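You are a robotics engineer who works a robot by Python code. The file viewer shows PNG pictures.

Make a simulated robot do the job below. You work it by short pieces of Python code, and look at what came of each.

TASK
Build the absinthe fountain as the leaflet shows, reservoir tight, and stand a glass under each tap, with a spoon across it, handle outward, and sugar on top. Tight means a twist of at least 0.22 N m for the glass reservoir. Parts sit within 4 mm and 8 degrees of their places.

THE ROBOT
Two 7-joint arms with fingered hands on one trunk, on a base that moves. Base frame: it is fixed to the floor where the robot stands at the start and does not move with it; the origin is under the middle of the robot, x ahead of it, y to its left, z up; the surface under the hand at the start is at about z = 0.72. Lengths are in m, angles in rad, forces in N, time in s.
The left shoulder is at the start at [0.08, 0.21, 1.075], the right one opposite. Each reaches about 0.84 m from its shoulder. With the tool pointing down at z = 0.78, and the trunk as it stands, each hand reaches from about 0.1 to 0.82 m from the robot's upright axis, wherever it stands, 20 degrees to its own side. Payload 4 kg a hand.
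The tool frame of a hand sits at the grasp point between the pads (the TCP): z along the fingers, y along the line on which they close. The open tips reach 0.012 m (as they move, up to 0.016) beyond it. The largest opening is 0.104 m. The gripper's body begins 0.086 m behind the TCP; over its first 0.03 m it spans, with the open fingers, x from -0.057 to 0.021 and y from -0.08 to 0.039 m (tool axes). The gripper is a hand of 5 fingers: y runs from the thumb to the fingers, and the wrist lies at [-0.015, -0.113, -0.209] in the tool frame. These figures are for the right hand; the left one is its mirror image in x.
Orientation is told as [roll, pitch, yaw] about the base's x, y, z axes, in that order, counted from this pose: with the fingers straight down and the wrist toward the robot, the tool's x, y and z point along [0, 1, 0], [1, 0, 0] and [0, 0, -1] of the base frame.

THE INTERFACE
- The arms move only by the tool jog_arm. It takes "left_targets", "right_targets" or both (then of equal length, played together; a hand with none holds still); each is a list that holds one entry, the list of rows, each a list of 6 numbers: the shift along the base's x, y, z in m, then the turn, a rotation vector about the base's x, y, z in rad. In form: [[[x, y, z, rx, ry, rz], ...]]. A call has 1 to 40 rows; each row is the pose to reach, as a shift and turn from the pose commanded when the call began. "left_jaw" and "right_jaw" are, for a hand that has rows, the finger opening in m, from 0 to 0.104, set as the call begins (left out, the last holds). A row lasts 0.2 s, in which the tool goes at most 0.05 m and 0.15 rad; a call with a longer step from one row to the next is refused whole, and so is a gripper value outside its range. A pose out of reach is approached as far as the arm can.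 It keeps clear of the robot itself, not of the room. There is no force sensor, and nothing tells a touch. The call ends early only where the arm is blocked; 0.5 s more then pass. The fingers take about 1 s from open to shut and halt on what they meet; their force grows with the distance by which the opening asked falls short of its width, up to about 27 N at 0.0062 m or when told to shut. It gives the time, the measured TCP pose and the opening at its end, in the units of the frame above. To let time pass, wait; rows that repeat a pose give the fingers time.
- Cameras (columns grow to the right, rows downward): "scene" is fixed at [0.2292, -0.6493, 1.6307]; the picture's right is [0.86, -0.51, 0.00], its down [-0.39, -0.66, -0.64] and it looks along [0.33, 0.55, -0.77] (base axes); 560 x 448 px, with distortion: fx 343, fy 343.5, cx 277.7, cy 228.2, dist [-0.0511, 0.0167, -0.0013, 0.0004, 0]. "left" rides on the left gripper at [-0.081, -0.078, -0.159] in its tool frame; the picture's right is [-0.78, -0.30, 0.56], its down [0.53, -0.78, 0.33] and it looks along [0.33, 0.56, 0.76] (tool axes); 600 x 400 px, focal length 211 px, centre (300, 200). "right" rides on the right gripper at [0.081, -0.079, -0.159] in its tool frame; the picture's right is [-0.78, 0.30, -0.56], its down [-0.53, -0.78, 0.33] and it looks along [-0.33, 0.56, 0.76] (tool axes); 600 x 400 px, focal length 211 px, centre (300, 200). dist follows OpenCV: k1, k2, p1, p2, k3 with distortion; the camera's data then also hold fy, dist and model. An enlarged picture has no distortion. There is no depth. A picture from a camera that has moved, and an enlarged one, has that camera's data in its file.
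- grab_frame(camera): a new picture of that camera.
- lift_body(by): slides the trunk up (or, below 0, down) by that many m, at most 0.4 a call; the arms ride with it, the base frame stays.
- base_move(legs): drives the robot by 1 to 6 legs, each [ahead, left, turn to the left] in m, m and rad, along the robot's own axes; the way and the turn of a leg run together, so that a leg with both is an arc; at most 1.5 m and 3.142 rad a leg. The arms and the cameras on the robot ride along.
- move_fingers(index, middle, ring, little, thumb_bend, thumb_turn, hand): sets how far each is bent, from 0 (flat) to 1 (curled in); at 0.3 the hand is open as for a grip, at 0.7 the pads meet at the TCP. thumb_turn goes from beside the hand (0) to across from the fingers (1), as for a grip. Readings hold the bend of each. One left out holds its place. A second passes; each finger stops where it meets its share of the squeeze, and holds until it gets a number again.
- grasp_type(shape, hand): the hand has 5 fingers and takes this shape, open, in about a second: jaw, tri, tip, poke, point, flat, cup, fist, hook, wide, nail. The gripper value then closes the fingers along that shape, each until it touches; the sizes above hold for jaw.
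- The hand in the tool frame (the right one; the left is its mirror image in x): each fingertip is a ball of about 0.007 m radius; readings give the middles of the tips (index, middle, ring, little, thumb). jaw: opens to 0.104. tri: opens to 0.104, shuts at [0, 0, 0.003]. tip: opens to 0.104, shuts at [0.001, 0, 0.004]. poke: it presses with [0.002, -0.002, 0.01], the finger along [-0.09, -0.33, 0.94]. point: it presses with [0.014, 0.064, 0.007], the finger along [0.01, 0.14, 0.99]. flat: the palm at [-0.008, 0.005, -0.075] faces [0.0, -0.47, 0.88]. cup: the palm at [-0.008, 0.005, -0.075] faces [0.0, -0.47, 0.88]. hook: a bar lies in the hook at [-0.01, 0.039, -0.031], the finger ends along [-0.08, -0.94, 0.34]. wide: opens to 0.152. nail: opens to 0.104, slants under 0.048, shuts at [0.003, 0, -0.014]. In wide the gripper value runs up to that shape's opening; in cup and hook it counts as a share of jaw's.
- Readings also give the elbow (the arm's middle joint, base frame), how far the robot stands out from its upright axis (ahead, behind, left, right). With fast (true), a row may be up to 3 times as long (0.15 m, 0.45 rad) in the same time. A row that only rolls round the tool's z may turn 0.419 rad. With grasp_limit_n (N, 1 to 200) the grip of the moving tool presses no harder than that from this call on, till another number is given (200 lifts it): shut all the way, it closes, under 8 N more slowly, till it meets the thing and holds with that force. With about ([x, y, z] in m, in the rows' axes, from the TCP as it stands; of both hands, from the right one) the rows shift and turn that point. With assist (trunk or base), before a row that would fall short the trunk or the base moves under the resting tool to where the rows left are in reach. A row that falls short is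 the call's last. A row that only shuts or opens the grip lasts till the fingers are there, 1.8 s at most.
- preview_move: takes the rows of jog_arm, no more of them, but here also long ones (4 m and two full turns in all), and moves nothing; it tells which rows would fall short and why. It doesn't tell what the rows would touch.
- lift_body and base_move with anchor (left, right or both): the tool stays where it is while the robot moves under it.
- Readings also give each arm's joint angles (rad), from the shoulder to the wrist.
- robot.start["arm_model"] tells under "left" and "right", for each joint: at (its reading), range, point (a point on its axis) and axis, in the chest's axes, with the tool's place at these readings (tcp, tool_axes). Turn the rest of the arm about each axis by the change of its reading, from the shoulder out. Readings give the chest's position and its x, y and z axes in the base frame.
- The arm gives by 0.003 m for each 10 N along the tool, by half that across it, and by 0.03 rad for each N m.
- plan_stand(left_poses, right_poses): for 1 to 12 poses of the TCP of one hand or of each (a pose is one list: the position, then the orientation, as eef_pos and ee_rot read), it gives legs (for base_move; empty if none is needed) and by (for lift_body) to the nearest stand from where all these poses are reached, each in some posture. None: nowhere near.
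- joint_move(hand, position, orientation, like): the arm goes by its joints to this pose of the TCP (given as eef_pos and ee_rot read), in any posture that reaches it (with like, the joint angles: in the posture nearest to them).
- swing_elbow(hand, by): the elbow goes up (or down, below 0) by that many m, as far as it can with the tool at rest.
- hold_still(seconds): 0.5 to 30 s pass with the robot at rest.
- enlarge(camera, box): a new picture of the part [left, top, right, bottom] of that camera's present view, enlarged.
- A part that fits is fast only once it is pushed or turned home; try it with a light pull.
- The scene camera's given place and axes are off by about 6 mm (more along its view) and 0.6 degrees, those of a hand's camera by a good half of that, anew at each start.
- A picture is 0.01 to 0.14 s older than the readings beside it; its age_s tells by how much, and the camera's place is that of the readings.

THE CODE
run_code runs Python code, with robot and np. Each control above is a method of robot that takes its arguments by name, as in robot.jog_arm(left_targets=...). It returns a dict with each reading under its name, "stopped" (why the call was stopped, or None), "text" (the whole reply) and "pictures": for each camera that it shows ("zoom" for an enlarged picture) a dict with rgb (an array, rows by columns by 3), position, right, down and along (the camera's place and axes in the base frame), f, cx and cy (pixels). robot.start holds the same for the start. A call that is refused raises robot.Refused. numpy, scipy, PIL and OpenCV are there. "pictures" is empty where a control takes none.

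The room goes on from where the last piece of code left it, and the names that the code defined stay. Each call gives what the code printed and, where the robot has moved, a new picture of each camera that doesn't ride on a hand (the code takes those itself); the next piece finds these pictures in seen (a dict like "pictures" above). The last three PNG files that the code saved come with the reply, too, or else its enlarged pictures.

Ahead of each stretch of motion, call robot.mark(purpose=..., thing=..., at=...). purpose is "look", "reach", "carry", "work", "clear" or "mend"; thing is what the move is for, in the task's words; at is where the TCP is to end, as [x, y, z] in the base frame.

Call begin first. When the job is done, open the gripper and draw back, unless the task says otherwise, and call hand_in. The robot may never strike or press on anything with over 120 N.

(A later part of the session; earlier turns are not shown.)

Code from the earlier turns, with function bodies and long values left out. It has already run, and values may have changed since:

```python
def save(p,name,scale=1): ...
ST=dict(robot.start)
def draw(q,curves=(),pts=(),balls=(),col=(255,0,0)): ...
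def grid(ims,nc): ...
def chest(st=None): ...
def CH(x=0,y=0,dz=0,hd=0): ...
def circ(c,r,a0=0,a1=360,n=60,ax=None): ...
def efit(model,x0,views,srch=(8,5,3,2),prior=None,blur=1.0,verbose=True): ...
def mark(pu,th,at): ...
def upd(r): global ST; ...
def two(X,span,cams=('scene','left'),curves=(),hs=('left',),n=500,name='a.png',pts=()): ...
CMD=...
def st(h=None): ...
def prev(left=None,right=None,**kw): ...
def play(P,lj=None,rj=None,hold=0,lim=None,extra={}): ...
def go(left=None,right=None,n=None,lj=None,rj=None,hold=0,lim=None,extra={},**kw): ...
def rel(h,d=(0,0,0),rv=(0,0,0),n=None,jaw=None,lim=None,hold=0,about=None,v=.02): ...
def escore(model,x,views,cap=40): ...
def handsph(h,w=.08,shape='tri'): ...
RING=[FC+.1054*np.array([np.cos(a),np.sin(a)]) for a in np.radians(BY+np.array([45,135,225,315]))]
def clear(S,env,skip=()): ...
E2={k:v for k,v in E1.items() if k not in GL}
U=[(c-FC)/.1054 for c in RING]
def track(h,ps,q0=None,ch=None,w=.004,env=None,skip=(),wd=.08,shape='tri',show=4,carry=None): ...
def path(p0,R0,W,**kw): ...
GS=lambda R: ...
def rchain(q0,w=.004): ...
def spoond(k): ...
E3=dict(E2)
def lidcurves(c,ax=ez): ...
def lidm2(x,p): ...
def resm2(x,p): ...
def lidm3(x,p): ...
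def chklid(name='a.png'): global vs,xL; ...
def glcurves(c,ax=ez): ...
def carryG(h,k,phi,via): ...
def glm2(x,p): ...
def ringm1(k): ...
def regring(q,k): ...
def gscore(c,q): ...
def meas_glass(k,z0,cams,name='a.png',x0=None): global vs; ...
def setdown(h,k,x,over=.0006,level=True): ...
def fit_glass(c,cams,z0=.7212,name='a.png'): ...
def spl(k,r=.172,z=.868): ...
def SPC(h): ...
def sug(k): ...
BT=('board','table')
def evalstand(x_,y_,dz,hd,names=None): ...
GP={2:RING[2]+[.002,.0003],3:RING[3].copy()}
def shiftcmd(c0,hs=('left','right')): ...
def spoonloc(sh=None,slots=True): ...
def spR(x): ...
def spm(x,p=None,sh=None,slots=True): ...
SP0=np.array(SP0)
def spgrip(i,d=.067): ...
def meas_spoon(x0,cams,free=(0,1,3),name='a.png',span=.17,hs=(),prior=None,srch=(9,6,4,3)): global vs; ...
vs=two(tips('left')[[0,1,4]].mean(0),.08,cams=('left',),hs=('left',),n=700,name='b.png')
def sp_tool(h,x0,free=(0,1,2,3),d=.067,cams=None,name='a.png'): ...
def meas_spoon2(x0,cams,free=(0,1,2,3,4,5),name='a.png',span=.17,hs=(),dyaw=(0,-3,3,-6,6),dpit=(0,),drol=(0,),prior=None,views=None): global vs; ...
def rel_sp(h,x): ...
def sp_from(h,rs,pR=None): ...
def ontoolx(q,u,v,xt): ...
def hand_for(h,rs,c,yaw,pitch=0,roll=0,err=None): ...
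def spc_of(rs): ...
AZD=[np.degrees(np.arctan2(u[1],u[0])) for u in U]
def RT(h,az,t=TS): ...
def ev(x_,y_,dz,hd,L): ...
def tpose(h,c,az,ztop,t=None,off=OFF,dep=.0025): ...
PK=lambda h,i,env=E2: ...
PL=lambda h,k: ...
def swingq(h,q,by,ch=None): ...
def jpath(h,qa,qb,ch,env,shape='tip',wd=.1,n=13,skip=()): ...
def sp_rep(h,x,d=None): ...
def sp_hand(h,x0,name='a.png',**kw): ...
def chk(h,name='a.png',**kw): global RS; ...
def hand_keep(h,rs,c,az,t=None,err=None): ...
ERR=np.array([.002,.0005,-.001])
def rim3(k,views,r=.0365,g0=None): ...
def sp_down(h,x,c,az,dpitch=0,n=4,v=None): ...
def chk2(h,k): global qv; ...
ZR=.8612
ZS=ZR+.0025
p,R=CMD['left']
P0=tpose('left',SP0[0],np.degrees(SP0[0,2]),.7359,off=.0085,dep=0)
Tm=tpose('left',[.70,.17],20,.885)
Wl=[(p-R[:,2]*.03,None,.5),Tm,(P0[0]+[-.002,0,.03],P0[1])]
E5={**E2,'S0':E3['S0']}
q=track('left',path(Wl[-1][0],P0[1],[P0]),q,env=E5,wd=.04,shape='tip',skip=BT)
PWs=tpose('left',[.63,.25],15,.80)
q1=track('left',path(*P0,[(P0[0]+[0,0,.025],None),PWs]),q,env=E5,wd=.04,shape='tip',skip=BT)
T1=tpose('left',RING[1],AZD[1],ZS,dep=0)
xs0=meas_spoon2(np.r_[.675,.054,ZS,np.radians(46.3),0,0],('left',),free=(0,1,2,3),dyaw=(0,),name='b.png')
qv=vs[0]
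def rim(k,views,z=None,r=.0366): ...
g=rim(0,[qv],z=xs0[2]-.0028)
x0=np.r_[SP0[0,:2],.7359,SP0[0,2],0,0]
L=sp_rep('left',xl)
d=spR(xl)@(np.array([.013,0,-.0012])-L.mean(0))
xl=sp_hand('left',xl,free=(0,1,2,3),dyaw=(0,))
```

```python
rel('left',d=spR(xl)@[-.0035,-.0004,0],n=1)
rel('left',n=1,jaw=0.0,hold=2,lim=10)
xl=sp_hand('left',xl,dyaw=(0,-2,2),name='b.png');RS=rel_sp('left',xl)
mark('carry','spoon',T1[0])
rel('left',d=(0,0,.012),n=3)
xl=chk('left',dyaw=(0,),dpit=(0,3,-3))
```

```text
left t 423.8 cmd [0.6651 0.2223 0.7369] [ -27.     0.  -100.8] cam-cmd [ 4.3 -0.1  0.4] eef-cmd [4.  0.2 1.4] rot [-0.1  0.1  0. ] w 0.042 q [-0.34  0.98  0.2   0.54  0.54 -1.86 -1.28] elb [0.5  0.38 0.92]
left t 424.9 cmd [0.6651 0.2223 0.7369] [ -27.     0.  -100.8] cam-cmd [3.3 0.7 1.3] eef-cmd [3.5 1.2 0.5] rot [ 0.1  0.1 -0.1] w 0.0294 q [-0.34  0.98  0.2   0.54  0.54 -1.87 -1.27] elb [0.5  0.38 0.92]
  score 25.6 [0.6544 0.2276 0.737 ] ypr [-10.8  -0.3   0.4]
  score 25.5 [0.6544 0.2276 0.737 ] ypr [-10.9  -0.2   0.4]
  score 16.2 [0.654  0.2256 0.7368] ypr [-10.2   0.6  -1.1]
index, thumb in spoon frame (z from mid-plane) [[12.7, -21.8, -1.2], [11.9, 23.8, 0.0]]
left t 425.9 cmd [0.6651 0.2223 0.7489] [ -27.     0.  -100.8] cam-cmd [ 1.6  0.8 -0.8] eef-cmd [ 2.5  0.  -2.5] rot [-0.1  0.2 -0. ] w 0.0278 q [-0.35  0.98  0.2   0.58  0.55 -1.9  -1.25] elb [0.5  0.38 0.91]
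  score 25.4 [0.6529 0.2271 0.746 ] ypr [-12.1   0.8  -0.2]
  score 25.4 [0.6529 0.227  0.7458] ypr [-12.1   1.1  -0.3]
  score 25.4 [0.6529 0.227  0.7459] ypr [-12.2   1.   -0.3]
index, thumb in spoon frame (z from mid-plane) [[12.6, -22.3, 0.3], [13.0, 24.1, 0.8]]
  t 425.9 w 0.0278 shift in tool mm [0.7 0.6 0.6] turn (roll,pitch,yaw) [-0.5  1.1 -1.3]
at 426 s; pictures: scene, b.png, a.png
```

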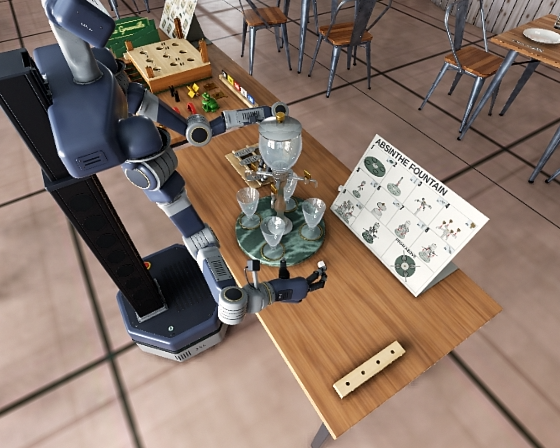

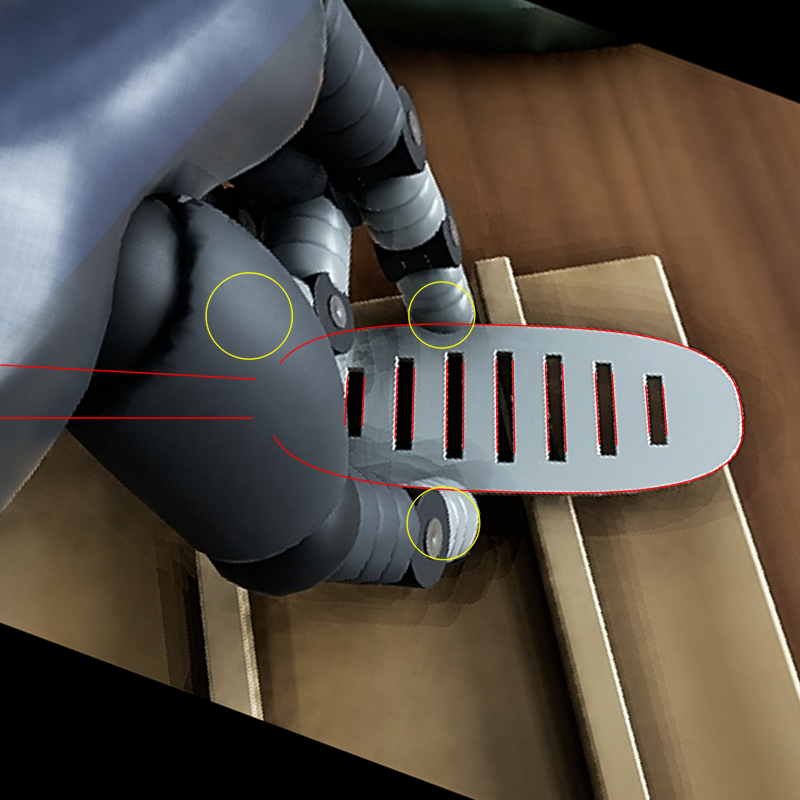

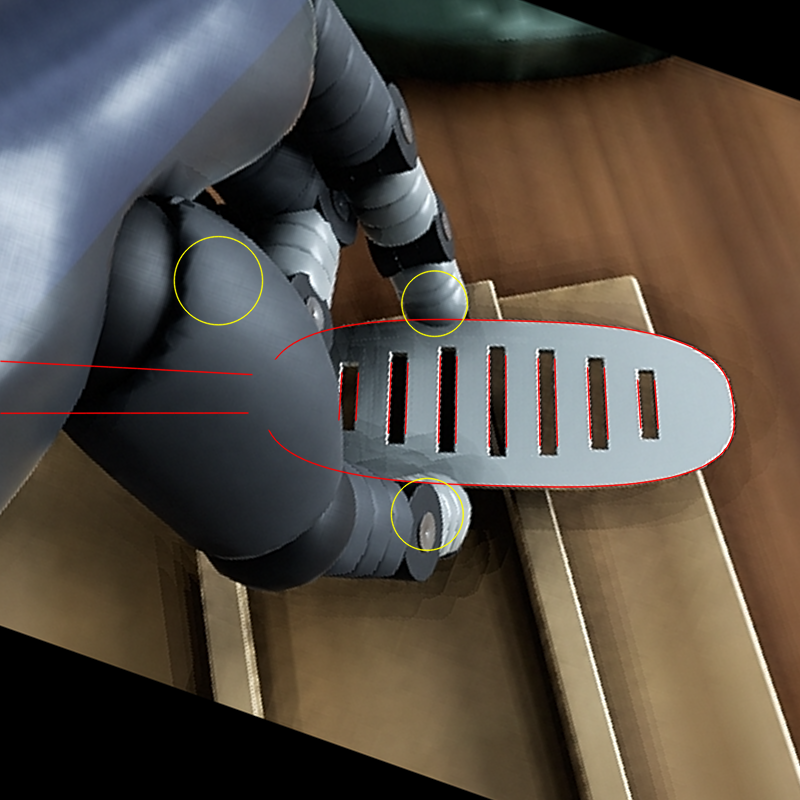

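```python
HA=hand_keep('left',RS,[.652,.23,.775],-5,err=np.array([.002,.0005,-.0015]))
cb=(chest()[0]+[-.13,0,0],chest()[1])
q1=track('left',path(*CMD['left'],[HA]),env=E5,wd=.04,shape='tip',skip=BT)
HF=hand_keep('left',RS,np.r_[GP[1],ZS],AZD[1],err=ERR);HH=(HF[0]-HF[1][:,2]*.022,HF[1])
HM0=hand_keep('left',RS,[.50,.21,.83],55,err=ERR);HM=hand_keep('left',RS,[.48,.135,.893],110,err=ERR)
Wl=[HM0,HM,(HH[0],HH[1],.7)]
track('left',path(HA[0]+[-.13,0,0],HA[1],Wl+[HF]),q1,cb,env=E5,wd=.04,shape='tip',skip=BT+('G1',),show=5)
track('left',path(HA[0]+[-.13,0,0],HA[1],Wl),q1,cb,env=E5,wd=.04,shape='tip',skip=BT,carry=spc_of(RS)*[1,1,1,.5],show=5)
go(left=[(HA[0],HA[1],.6)])
c0=chest();upd(robot.base_move(legs=[[-.13,0,0]]));shiftcmd(c0);st()
xl=chk('left',dyaw=(0,),dpit=(0,3,-3))
r=prev(left=Wl)
```

```text
left err 0.000 arm (0.099, 'S0', 0) hand (0.049, 'S0', 2) torso 0.139 lim 0.05 q [-0.34  0.91  0.21  0.81  0.6  -1.96 -1.08] elb [[0.5, 0.38, 0.91], [0.49, 0.38, 0.9], [0.49, 0.38, 0.9]]
  left err 0.000 arm (0.075, 'taps', 23) hand (0.028, 'taps', 23) torso 0.04 lim 0.05 q [-1.16  0.84  0.11  1.23 -0.86 -1.77  1.76] elb [[0.29, 0.4, 0.84], [0.22, 0.41, 0.81], [0.23, 0.34, 0.84], [0.23, 0.27, 0.89]]
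  left err 0.000 arm (0.089, 'taps', 22) hand (0.01, 'G1', 22) torso 0.036 lim 0.05 q [-1.16  0.86  0.1   1.29 -0.87 -1.82  1.71] elb [[0.29, 0.4, 0.84], [0.22, 0.4, 0.81], [0.23, 0.35, 0.83], [0.23, 0.27, 0.89]]
left t 427.1 cmd [0.6642 0.2272 0.7787] [-27.    0.1 -93.7] cam-cmd [ 1.9  0.8 -2.3] eef-cmd [ 2.5  1.8 -1. ] rot [-0.1  0.1 -0.3] w 0.0289 q [-0.35  0.92  0.25  0.79  0.56 -1.96 -1.1 ] elb [0.49 0.38 0.9 ]
left t 429.0 cmd [0.5349 0.2284 0.7789] [-27.    0.1 -93.7] cam-cmd [ 2.8  0.5 -2.1] eef-cmd [ 1.7  0.9 -2. ] rot [-0.1  0.   0.2] w 0.0308 q [-0.35  0.91  0.25  0.8   0.56 -1.96 -1.1 ] elb [0.36 0.38 0.9 ]
right t 429.0 cmd [ 0.4097 -0.2478  0.8405] [ 68.    0.  -49.9] cam-cmd [ 4.7 -0.9 -3.5] eef-cmd [ 4.4 -0.9 -1.2] rot [-0.2  0.2  0. ] w 0.0971 q [ 0.88  0.3   0.72  1.6   1.09 -1.72 -0.02] elb [ 0.21 -0.01  0.81]
  score 25.2 [0.5232 0.2312 0.7761] ypr [-3.5  1.   1.4]
  score 25.2 [0.5232 0.2313 0.7758] ypr [-3.2  1.3  1.1]
  score 25.1 [0.5232 0.2313 0.7758] ypr [-3.2  1.3  1.1]
index, thumb in spoon frame (z from mid-plane) [[12.4, -22.7, -0.5], [12.8, 24.2, -0.8]]
  t 429.0 w 0.0308 shift in tool mm [-0.9 -0.1 -1.2] turn (roll,pitch,yaw) [1.5 0.4 1.2]
23 rows: every row is in reach
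at 429 s; pictures: scene, a.png
```

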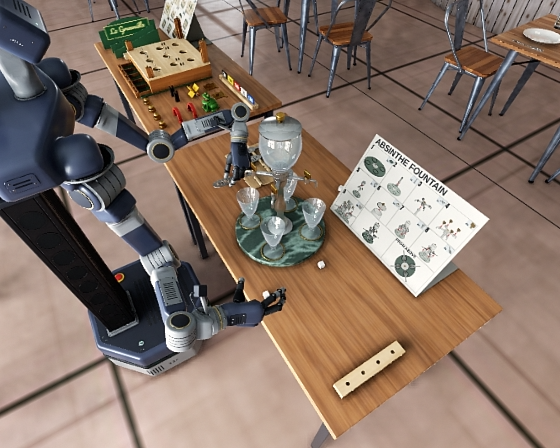

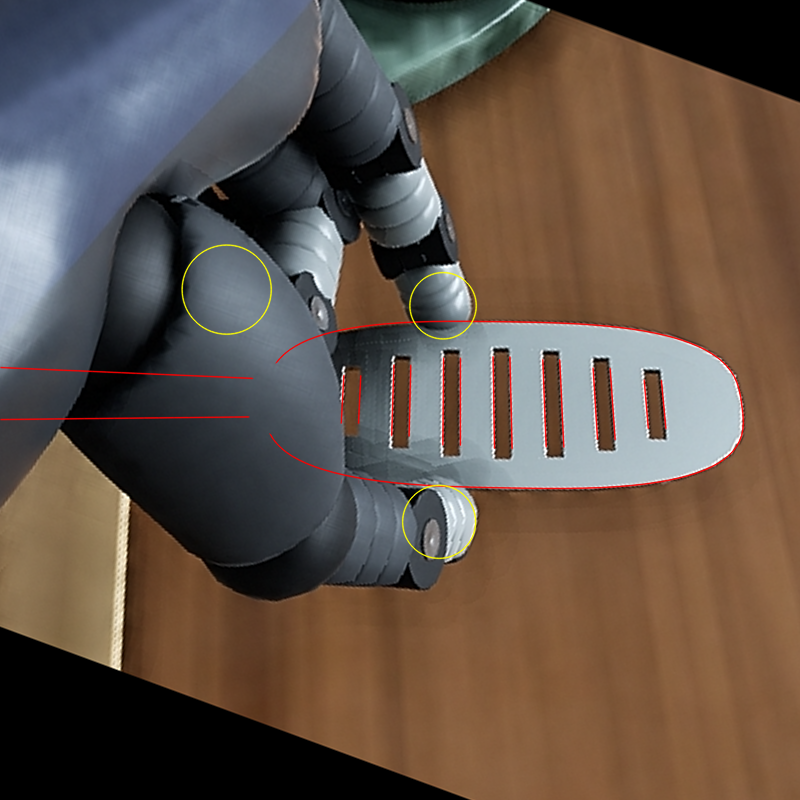

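```python
HF=hand_keep('left',RS,np.r_[GP[1],ZS],AZD[1],err=ERR);HH=(HF[0]-HF[1][:,2]*.024,HF[1])
Wl=[HM0,HM,(HH[0],HH[1],.7)]
mark('carry','spoon',HF[0])
go(left=Wl)
def chk2(h,k,cams=('scene',),**kw):
    global qv
    x=chk(h,**{'dyaw':(0,),'dpit':(0,-3,3),**kw});qv=vs[0];g=rim(k,[qv]);g=np.r_[g,ZR]
    A=spR(np.r_[0,0,0,np.radians(AZD[k]),0,0]).T
    print('rim',g.round(4),'-GP',((g[:2]-GP[k])*1e3).round(1),'spoon-rim (along,across,up)',(A@(x[:3]-g)*1e3).round(1))
    ims=[draw(qv,spm(x)+[circ(g,.0366),circ([*RING[k],.7368],.0379)],[])]
    for c in cams:
        q=two(x[:3]+spR(x)[:,0]*.02,.16,cams=(c,),hs=(),n=800,name='a.png')[0][1]
        xs=meas_spoon2(x,None,views=[q],free=(0,1,3),dyaw=(0,),name='a.png');gs=np.r_[rim(k,[q]),ZR]
        print(c,'rim',gs.round(4),'spoon-rim',(A@(xs[:3]-gs)*1e3).round(1));ims.append(draw(q,spm(xs)+[circ(gs,.0366)],[]))
    save(grid(ims,len(ims)),'a.png');return x,g
xl,g=chk2('left',1)
```

```text
left t 434.1 cmd [0.5083 0.0683 0.8868] [-27.   -1.4  46.2] cam-cmd [ 1.3 -1.2  0.7] eef-cmd [ 2.9  0.3 -0.8] rot [ 0.2 -0.1  0.2] w 0.0289 q [-1.22  0.85  0.17  1.29 -0.94 -1.78  1.68] elb [0.22 0.26 0.89]
  score 22.5 [0.5191 0.0563 0.8852] ypr [136.1   2.1  -1.4]
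  score 22.5 [0.5191 0.0563 0.8852] ypr [136.1   2.1  -1.4]
  score 21.2 [0.5193 0.0564 0.8854] ypr [135.7   1.3  -3.4]
index, thumb in spoon frame (z from mid-plane) [[12.3, -22.5, 0.8], [12.5, 23.7, 1.2]]
  t 434.1 w 0.0289 shift in tool mm [0.9 0.2 1.3] turn (roll,pitch,yaw) [-1.2  1.1 -0.2]
rim [0.5287 0.0489 0.8612] -GP [ 0.7 -1.6] spoon-rim (along,across,up) [12.   1.3 24. ]
  score 27.8 [0.5197 0.0566 0.8852] ypr [136.3   2.1  -1.4]
scene rim [0.5282 0.0496 0.8612] spoon-rim [11.   0.8 24. ]
at 434 s; pictures: scene, a.png
```

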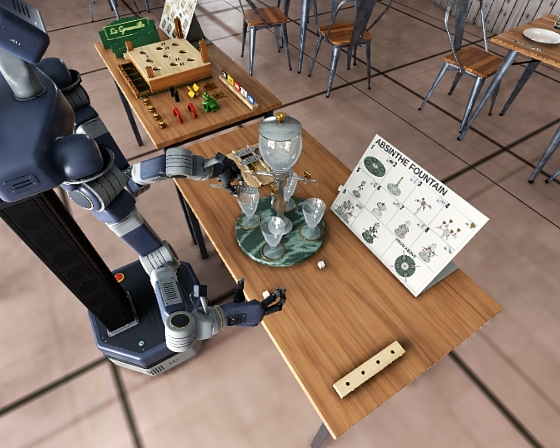

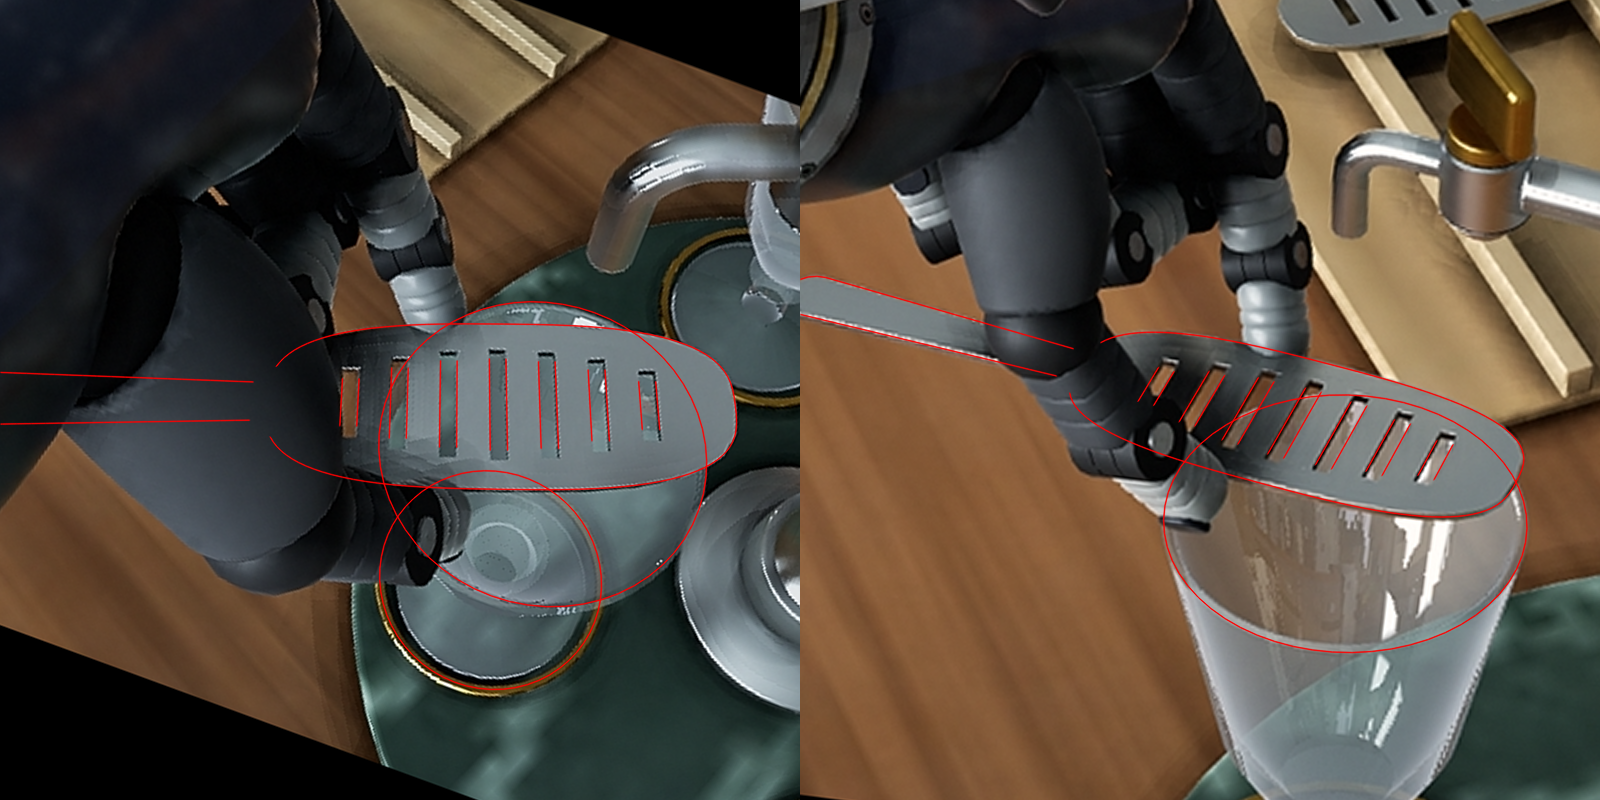

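```python
A=spR(np.r_[0,0,0,np.radians(AZD[1]),0,0])
sp_down('left',xl,xl[:3]-A@[.0118,.001,.024-.005],AZD[1],0)
xl,g=chk2('left',1)
```

```text
left t 435.5 cmd [0.5176 0.0609 0.8678] [-27.   -0.1  46.2] cam-cmd [ 2.4 -1.3 -1.6] eef-cmd [ 2.2 -0.9 -1. ] rot [ 0.2 -0.2  0.2] w 0.0295 q [-1.2   0.85  0.18  1.23 -0.91 -1.72  1.72] elb [0.22 0.27 0.89]
  score 22.4 [0.5292 0.0486 0.864 ] ypr [135.1   2.1  -0.2]
  score 22.3 [0.5291 0.0487 0.8641] ypr [135.1   2.2  -0. ]
  score 19.4 [0.5292 0.0489 0.8636] ypr [134.7   4.7  -3.5]
index, thumb in spoon frame (z from mid-plane) [[12.3, -21.3, 0.5], [12.0, 23.6, 1.1]]
  t 435.5 w 0.0295 shift in tool mm [ 0.  -0.3 -0.2] turn (roll,pitch,yaw) [-0.1  0.  -1. ]
rim [0.5272 0.0499 0.8612] -GP [-0.9 -0.6] spoon-rim (along,across,up) [-2.3 -0.4  2.8]
  score 28.1 [0.5293 0.0505 0.864 ] ypr [135.5   2.1  -0.2]
scene rim [0.5275 0.052  0.8612] spoon-rim [-2.4 -0.1  2.8]
at 435 s; pictures: scene, a.png
```

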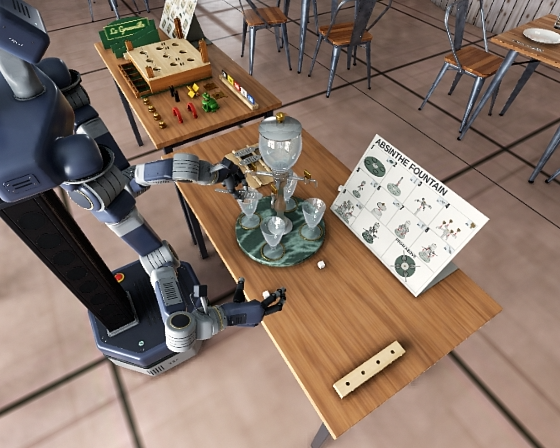

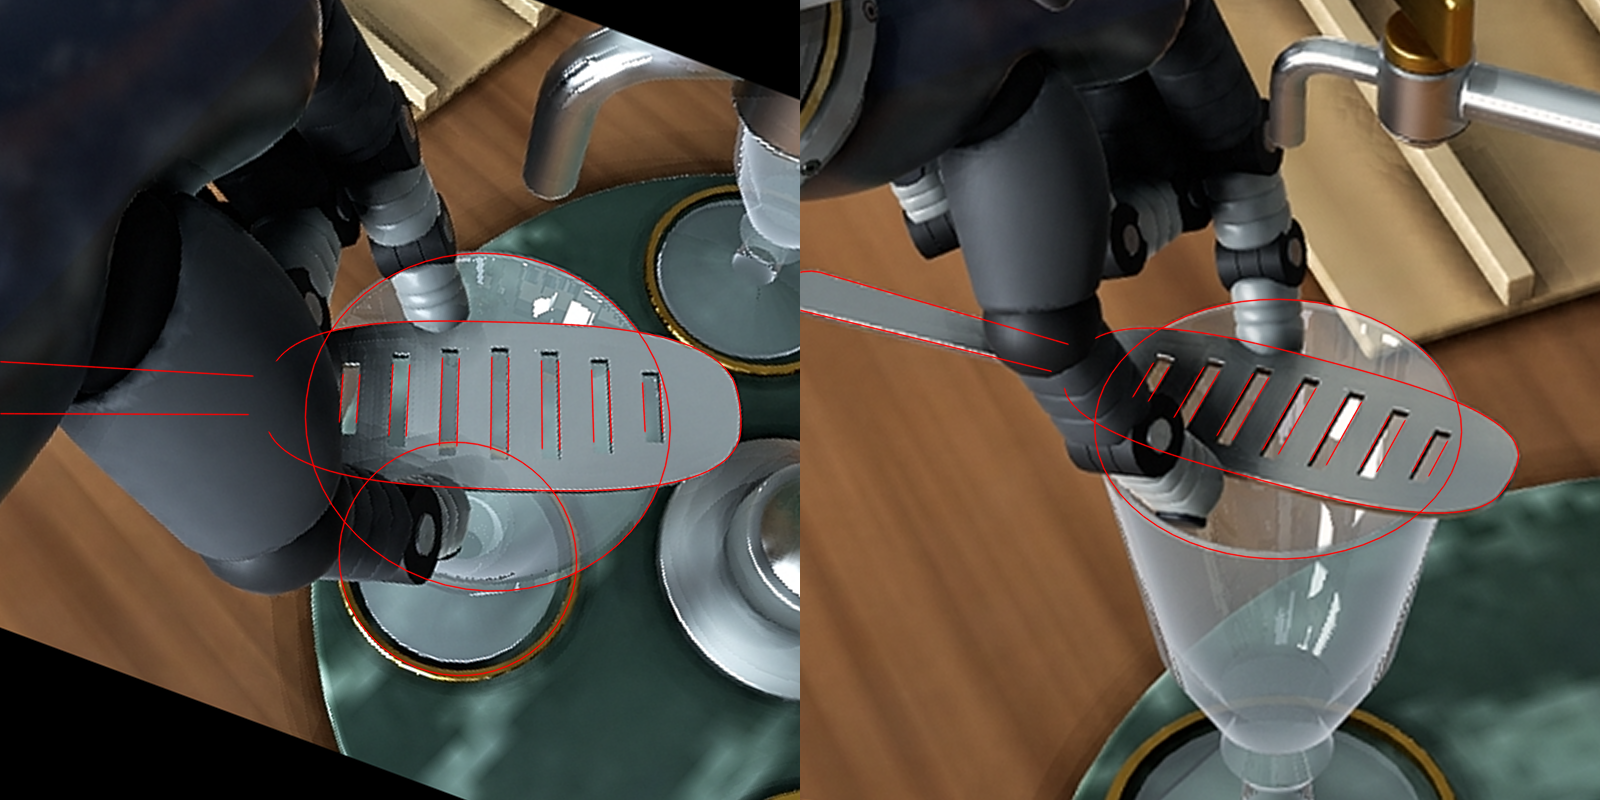

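```python
def glm2(x,p):
    c=np.array(x[:3]);ax=np.r_[x[3:5],1];ax=ax/np.linalg.norm(ax)
    return [circ(c+ax*.1240,.0366,n=70,ax=ax),circ(c+ax*.0006,.0326,n=70,ax=ax)]
def glq(k,name='a.png'):
    q=two(np.r_[RING[k],.80],.19,cams=('scene',),hs=(),n=900,name=name)[0][1]
    m=lambda x,p:glm2(np.r_[x[:2],.737,x[2:]],p)
    x=efit(m,np.r_[GP[k],0,0],[q],srch=(8,5,3,2),verbose=False);print(k,'foot-ring',((x[:2]-RING[k])*1e3).round(1),'lean',np.degrees(x[2:]).round(1),'rim',(x[:2]+x[2:]*.124).round(4))
    return x,draw(q,m(x,q),[])[:,180:720]
o=[glq(k) for k in (1,2,3)];save(grid([a[1] for a in o],3),'a.png')
```

```text
1 foot-ring [-1.   0.1] lean [-0.1  0.4] rim [0.5277 0.0514]
2 foot-ring [2.1 0.9] lean [-0.1  0.1] rim [ 0.5338 -0.0974]
3 foot-ring [ 0.2 -0.1] lean [-0.1  0. ] rim [ 0.6809 -0.0955]
at 435 s; pictures: a.png
```

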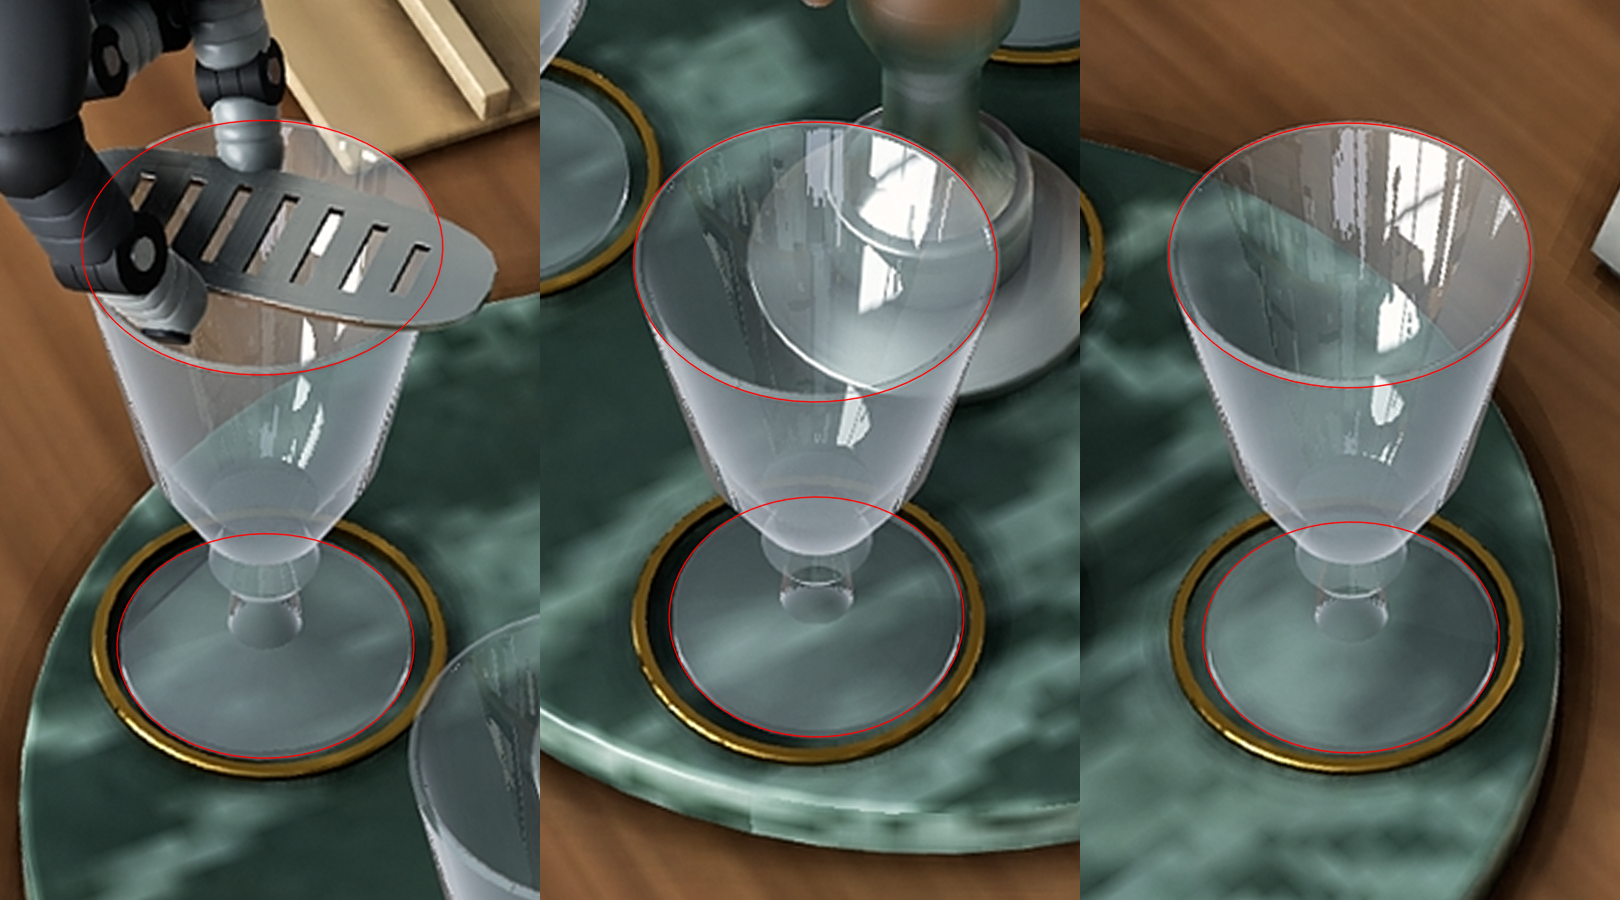

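```python
GP[1]=RING[1]+[-.001,.0003];GP[2]=RING[2]+[.002,.001];GP[3]=RING[3]+[.0001,0]
p,R=CMD['left']
mark('clear','spoon',p-R[:,2]*.03)
rel('left',n=1,jaw=0.0385,hold=1)
x_=sp_from('left',RS);x_[4]=0;x_[2]-=.0005;RS=rel_sp('left',x_)
xl,g=chk2('left',1)
print(ST['left_fingertips'])
```

```text
left t 437.2 cmd [0.5176 0.0609 0.8678] [-27.   -0.1  46.2] cam-cmd [ 2.2 -0.8 -1.8] eef-cmd [ 2.1 -0.5 -1.1] rot [ 0.2 -0.2  0.2] w 0.0394 q [-1.2   0.84  0.18  1.23 -0.91 -1.72  1.72] elb [0.22 0.27 0.89]
  score 23.5 [0.5286 0.0492 0.8648] ypr [135.7   2.4  -1.3]
  score 23.4 [0.5286 0.0493 0.8648] ypr [135.6   2.6  -1.3]
  score 23.3 [0.5287 0.0493 0.8647] ypr [135.4   2.8  -1.2]
index, thumb in spoon frame (z from mid-plane) [[12.1, -23.6, 0.4], [12.8, 25.8, 1.3]]
  t 437.2 w 0.0394 shift in tool mm [-0.3 -0.1 -1.5] turn (roll,pitch,yaw) [-1.1  2.4  0.5]
rim [0.5263 0.0519 0.8612] -GP [-1.7  1.1] spoon-rim (along,across,up) [-3.5  0.3  3.6]
  score 29.5 [0.5288 0.0507 0.8648] ypr [135.9   2.4  -1.3]
scene rim [0.528  0.0522 0.8612] spoon-rim [-1.6  0.6  3.6]
[[-0.0009, 0.022, 0.0028], [0.0076, -0.0021, -0.0593], [0.0249, -0.0044, -0.0645], [0.0371, -0.0047, -0.0703], [0.0003, -0.0274, 0.0022]]
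at 437 s; pictures: scene, a.png
```

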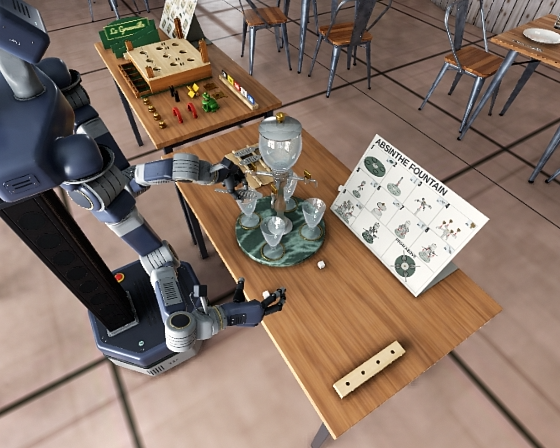

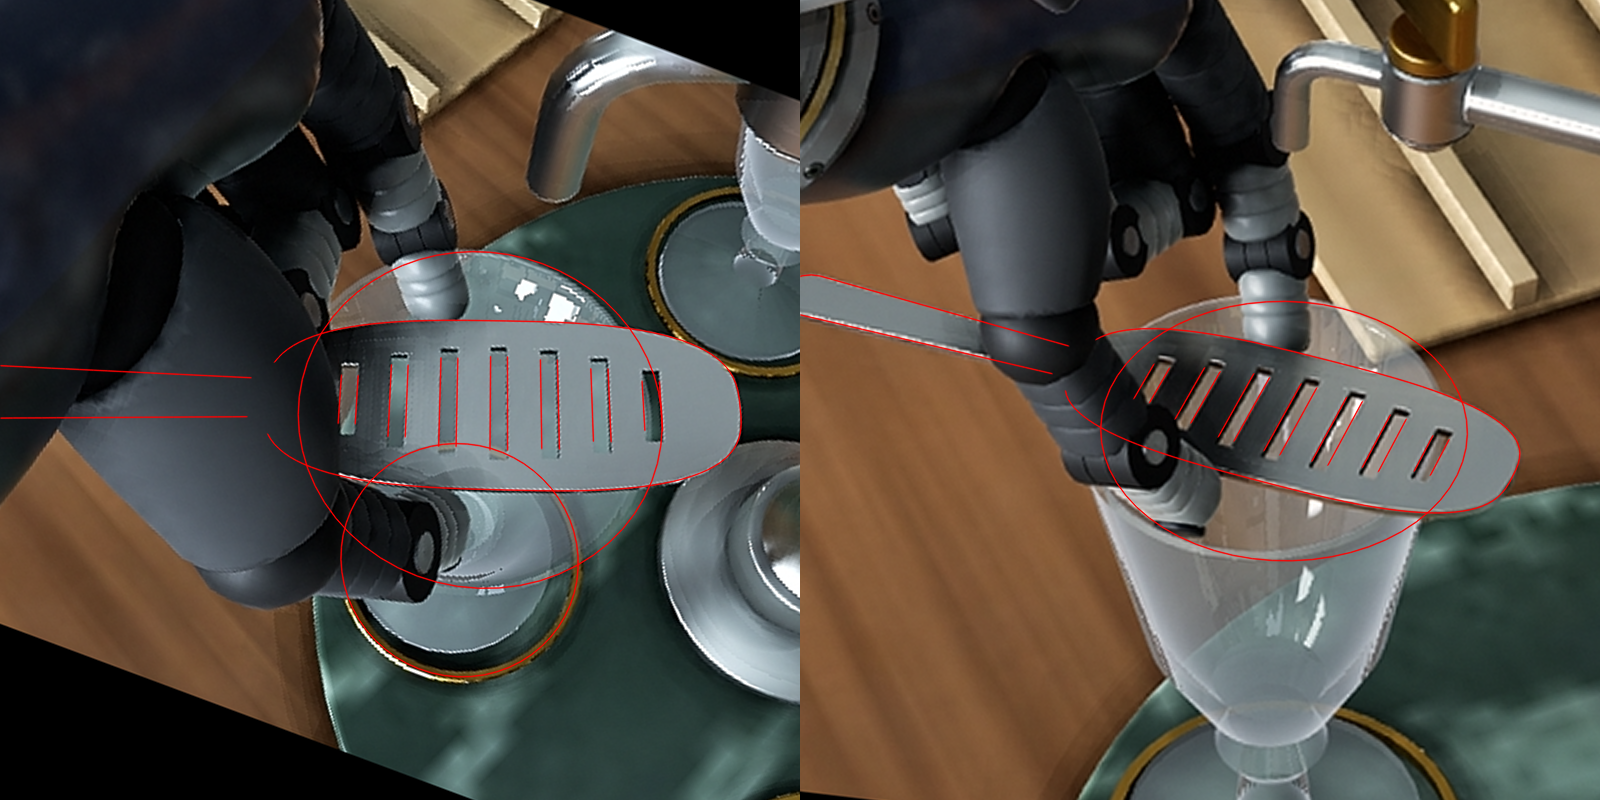

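```python
def glq(k,name='a.png',starts=((0,0,0,0),)):
    q=two(np.r_[RING[k],.80],.19,cams=('scene',),hs=(),n=900,name=name)[0][1]
    m=lambda x,p:glm2(np.r_[x[:2],.737,x[2:]],p);b=[]
    for s in starts:
        x=efit(m,np.r_[GP[k],0,0]+s,[q],srch=(10,7,5,3,2),verbose=False);b.append((escore(m,x,[q]),x))
    x=max(b,key=lambda a:a[0])[1];print(k,'foot-ring',((x[:2]-RING[k])*1e3).round(1),'lean',np.degrees(x[2:]).round(1),'rim',(x[:2]+x[2:]*.124).round(4))
    return x,draw(q,m(x,q),[])[:,180:720]
o1=glq(1,starts=((0,0,0,0),(0,0,-.02,.02),(-.002,.002,0,0),(-.002,.002,-.02,.02)))
save(grid([o[0][1],o1[1]],2),'a.png')
print(ST['left_bend'])
```

```text
1 foot-ring [-0.5  4.6] lean [-1.8 -0.1] rim [0.5245 0.0549]
[0.59, 1.0, 1.0, 1.0, 0.53, 1.0]
at 437 s; pictures: a.png
```

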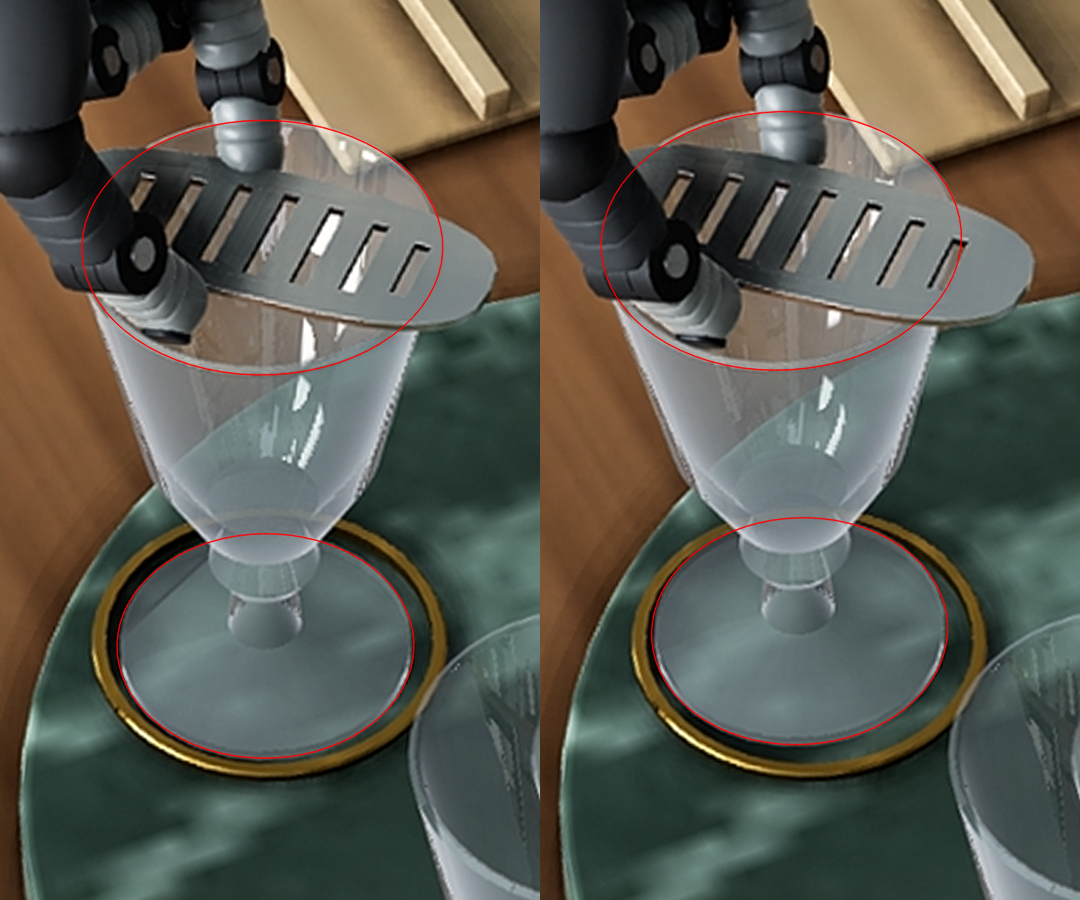

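```python
p,R=CMD['left'];u=np.r_[U[1],0]
play({'left':[(p+[0,0,z]-u*d,R) for z,d in ((.001,.0005),(.003,.001),(.006,.001),(.010,0),(.016,-.004),(.022,-.009))]},hold=1)
o1=glq(1,starts=((0,0,0,0),(-.002,.002,0,0),(0,.004,0,0)))
xs1=meas_spoon2(np.r_[.529,.0505,ZS,np.radians(136),0,0],('scene','left'),free=(0,1,2,3),dyaw=(0,-3,3),name='b.png')
save(grid([o[0][1],o1[1]],2),'a.png')
```

```text
left t 439.1 cmd [0.5111 0.0671 0.8898] [-27.   -0.1  46.2] cam-cmd [ 2.1  0.4 -2. ] eef-cmd [ 2.7  0.6 -1.9] rot [ 0.2 -0.2  0.2] w 0.0391 q [-1.21  0.86  0.18  1.29 -0.92 -1.78  1.67] elb [0.22 0.26 0.89]
1 foot-ring [-1.   3.8] lean [-0.1 -0. ] rim [0.5278 0.0542]
  score 26.5 [0.5311 0.0495 0.8641] ypr [135.6   0.    0. ]
  score 26.5 [0.5312 0.0495 0.864 ] ypr [135.6   0.    0. ]
  score 19.4 [0.5281 0.0475 0.8676] ypr [135.2   0.    0. ]
at 439 s; pictures: scene, b.png, a.png
```

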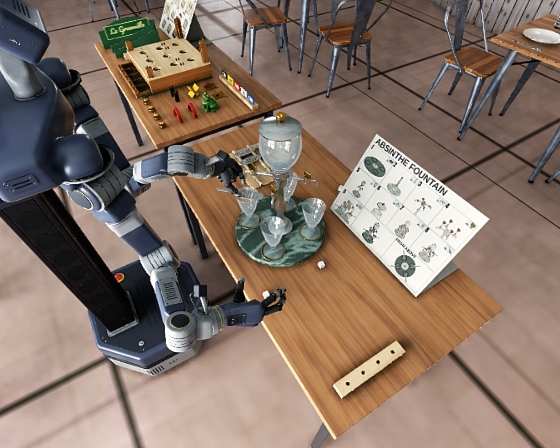

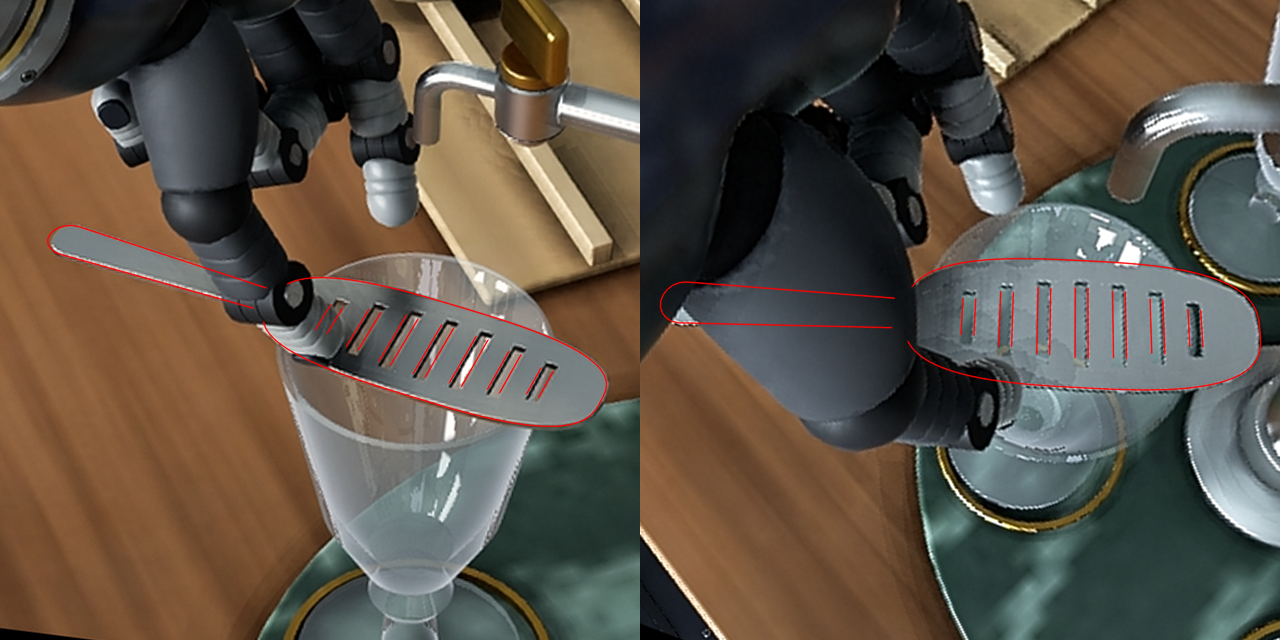

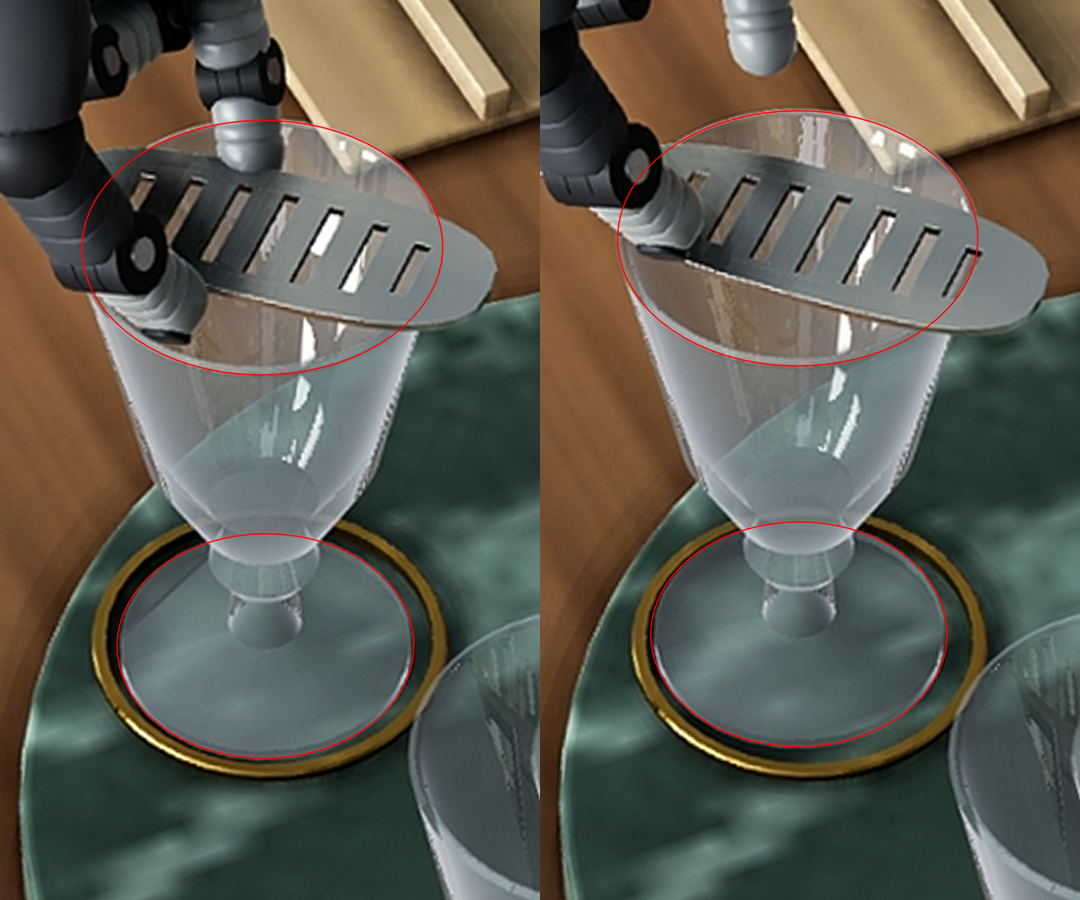

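```python
GP[1]=RING[1]+[-.001,.0038]
xh=meas_spoon2(xs1,('left',),free=(0,1,2,3),dyaw=(0,),name='b.png');L=sp_rep('left',xh)
d=spR(xh)@(np.array([.075,0,-.002])-L.mean(0));print(d)
p,R=CMD['left']
mark('mend','spoon',p+d)
Wl=[(p+d+[0,0,.018],None,.6),(p+d,None,.35)]
track('left',path(p,R,Wl),env=E5,wd=.03,shape='tip',skip=BT)
go(left=Wl,lj=.024)
xh=meas_spoon2(xs1,('left',),free=(0,1,2,3),dyaw=(0,),name='b.png',hs=('left',));L=sp_rep('left',xh)
xs=meas_spoon2(xs1,('scene',),free=(0,1,3),dyaw=(0,),name='a.png',hs=('left',),span=.2)
```

```text
score 23.3 [0.5307 0.0493 0.8636] ypr [135.7   0.    0. ]
index, thumb in spoon frame (z from mid-plane) [[23.4, -28.2, 22.6], [23.9, 26.4, 22.4]]
[-0.0373  0.0353 -0.0245]
  left err 0.000 arm (0.093, 'taps', 0) hand (0.013, 'G1', 0) torso 0.017 lim 0.17 q [-1.32  0.69  0.26  1.52 -0.96 -1.81  1.64] elb [[0.21, 0.27, 0.88], [0.19, 0.29, 0.86], [0.19, 0.29, 0.86]]
left t 440.9 cmd [0.4737 0.1024 0.8653] [-27.   -0.1  46.2] cam-cmd [ 0.1  1.6 -1.5] eef-cmd [ 1.   2.6 -1.6] rot [ 0.3 -0.3  0.3] w 0.0259 q [-1.26  0.68  0.17  1.51 -0.92 -1.84  1.67] elb [0.2  0.3  0.86]
  score 32.3 [0.5313 0.0498 0.8642] ypr [135.6   0.    0. ]
index, thumb in spoon frame (z from mid-plane) [[76.9, -17.9, -1.9], [77.2, 21.8, -2.5]]
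  score 34.9 [0.5315 0.0494 0.8641] ypr [135.6   0.    0. ]
at 441 s; pictures: scene, b.png, a.png
```

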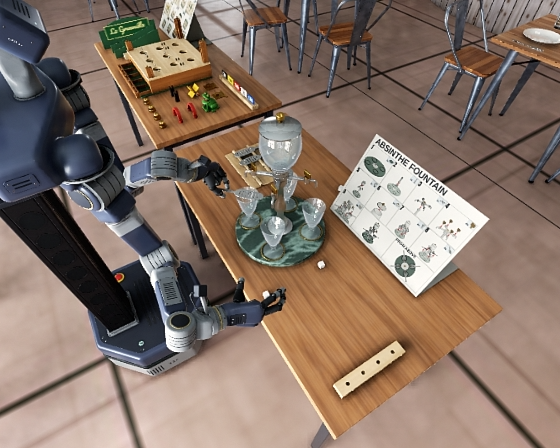

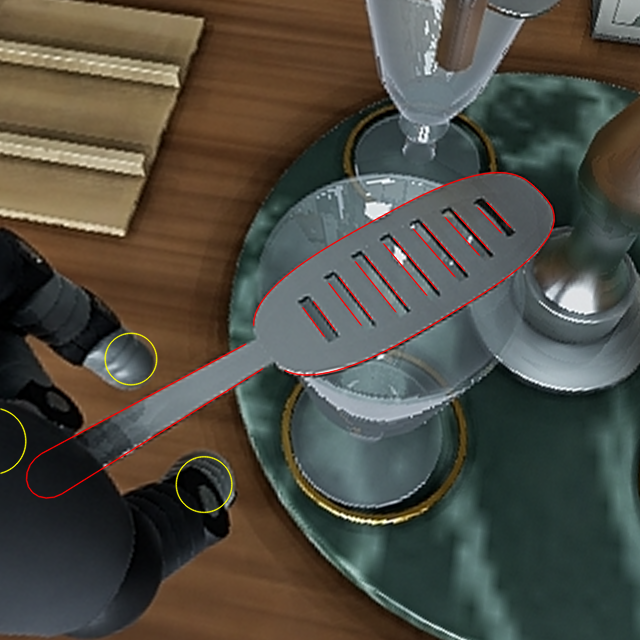

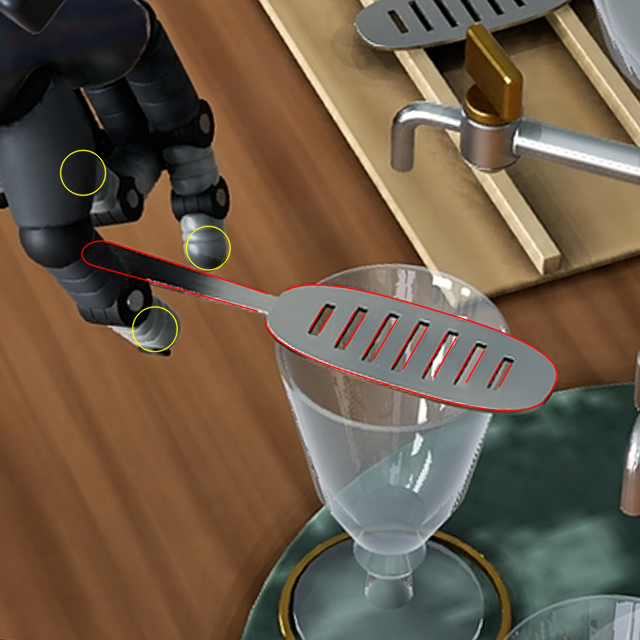

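```python
rel('left',d=spR(xh)@[0,-.0018,.0007],n=1)
rel('left',n=1,jaw=.005,hold=1,lim=5)
xh=meas_spoon2(xh,('left','scene'),dyaw=(0,),name='b.png',hs=('left',),span=.2);L=sp_rep('left',xh)
```

```text
left t 441.5 cmd [0.475  0.1037 0.866 ] [-27.   -0.1  46.2] cam-cmd [ 1.9 -0.9 -2.1] eef-cmd [-0.2  1.  -1.2] rot [ 0.2 -0.2  0.2] w 0.0259 q [-1.26  0.68  0.17  1.51 -0.92 -1.84  1.67] elb [0.2  0.3  0.86]
left t 443.2 cmd [0.475  0.1037 0.866 ] [-27.   -0.1  46.2] cam-cmd [ 1.8 -0.7 -2.3] eef-cmd [-0.3  1.1 -1.3] rot [ 0.2 -0.2  0.2] w 0.0059 q [-1.26  0.68  0.17  1.51 -0.92 -1.84  1.67] elb [0.2  0.3  0.86]
  score 29.8 [0.5291 0.0475 0.8685] ypr [135.2  -6.5  -1.8]
index, thumb in spoon frame (z from mid-plane) [[72.3, -8.0, -13.7], [74.2, 6.5, -13.3]]
at 443 s; pictures: scene, b.png
```

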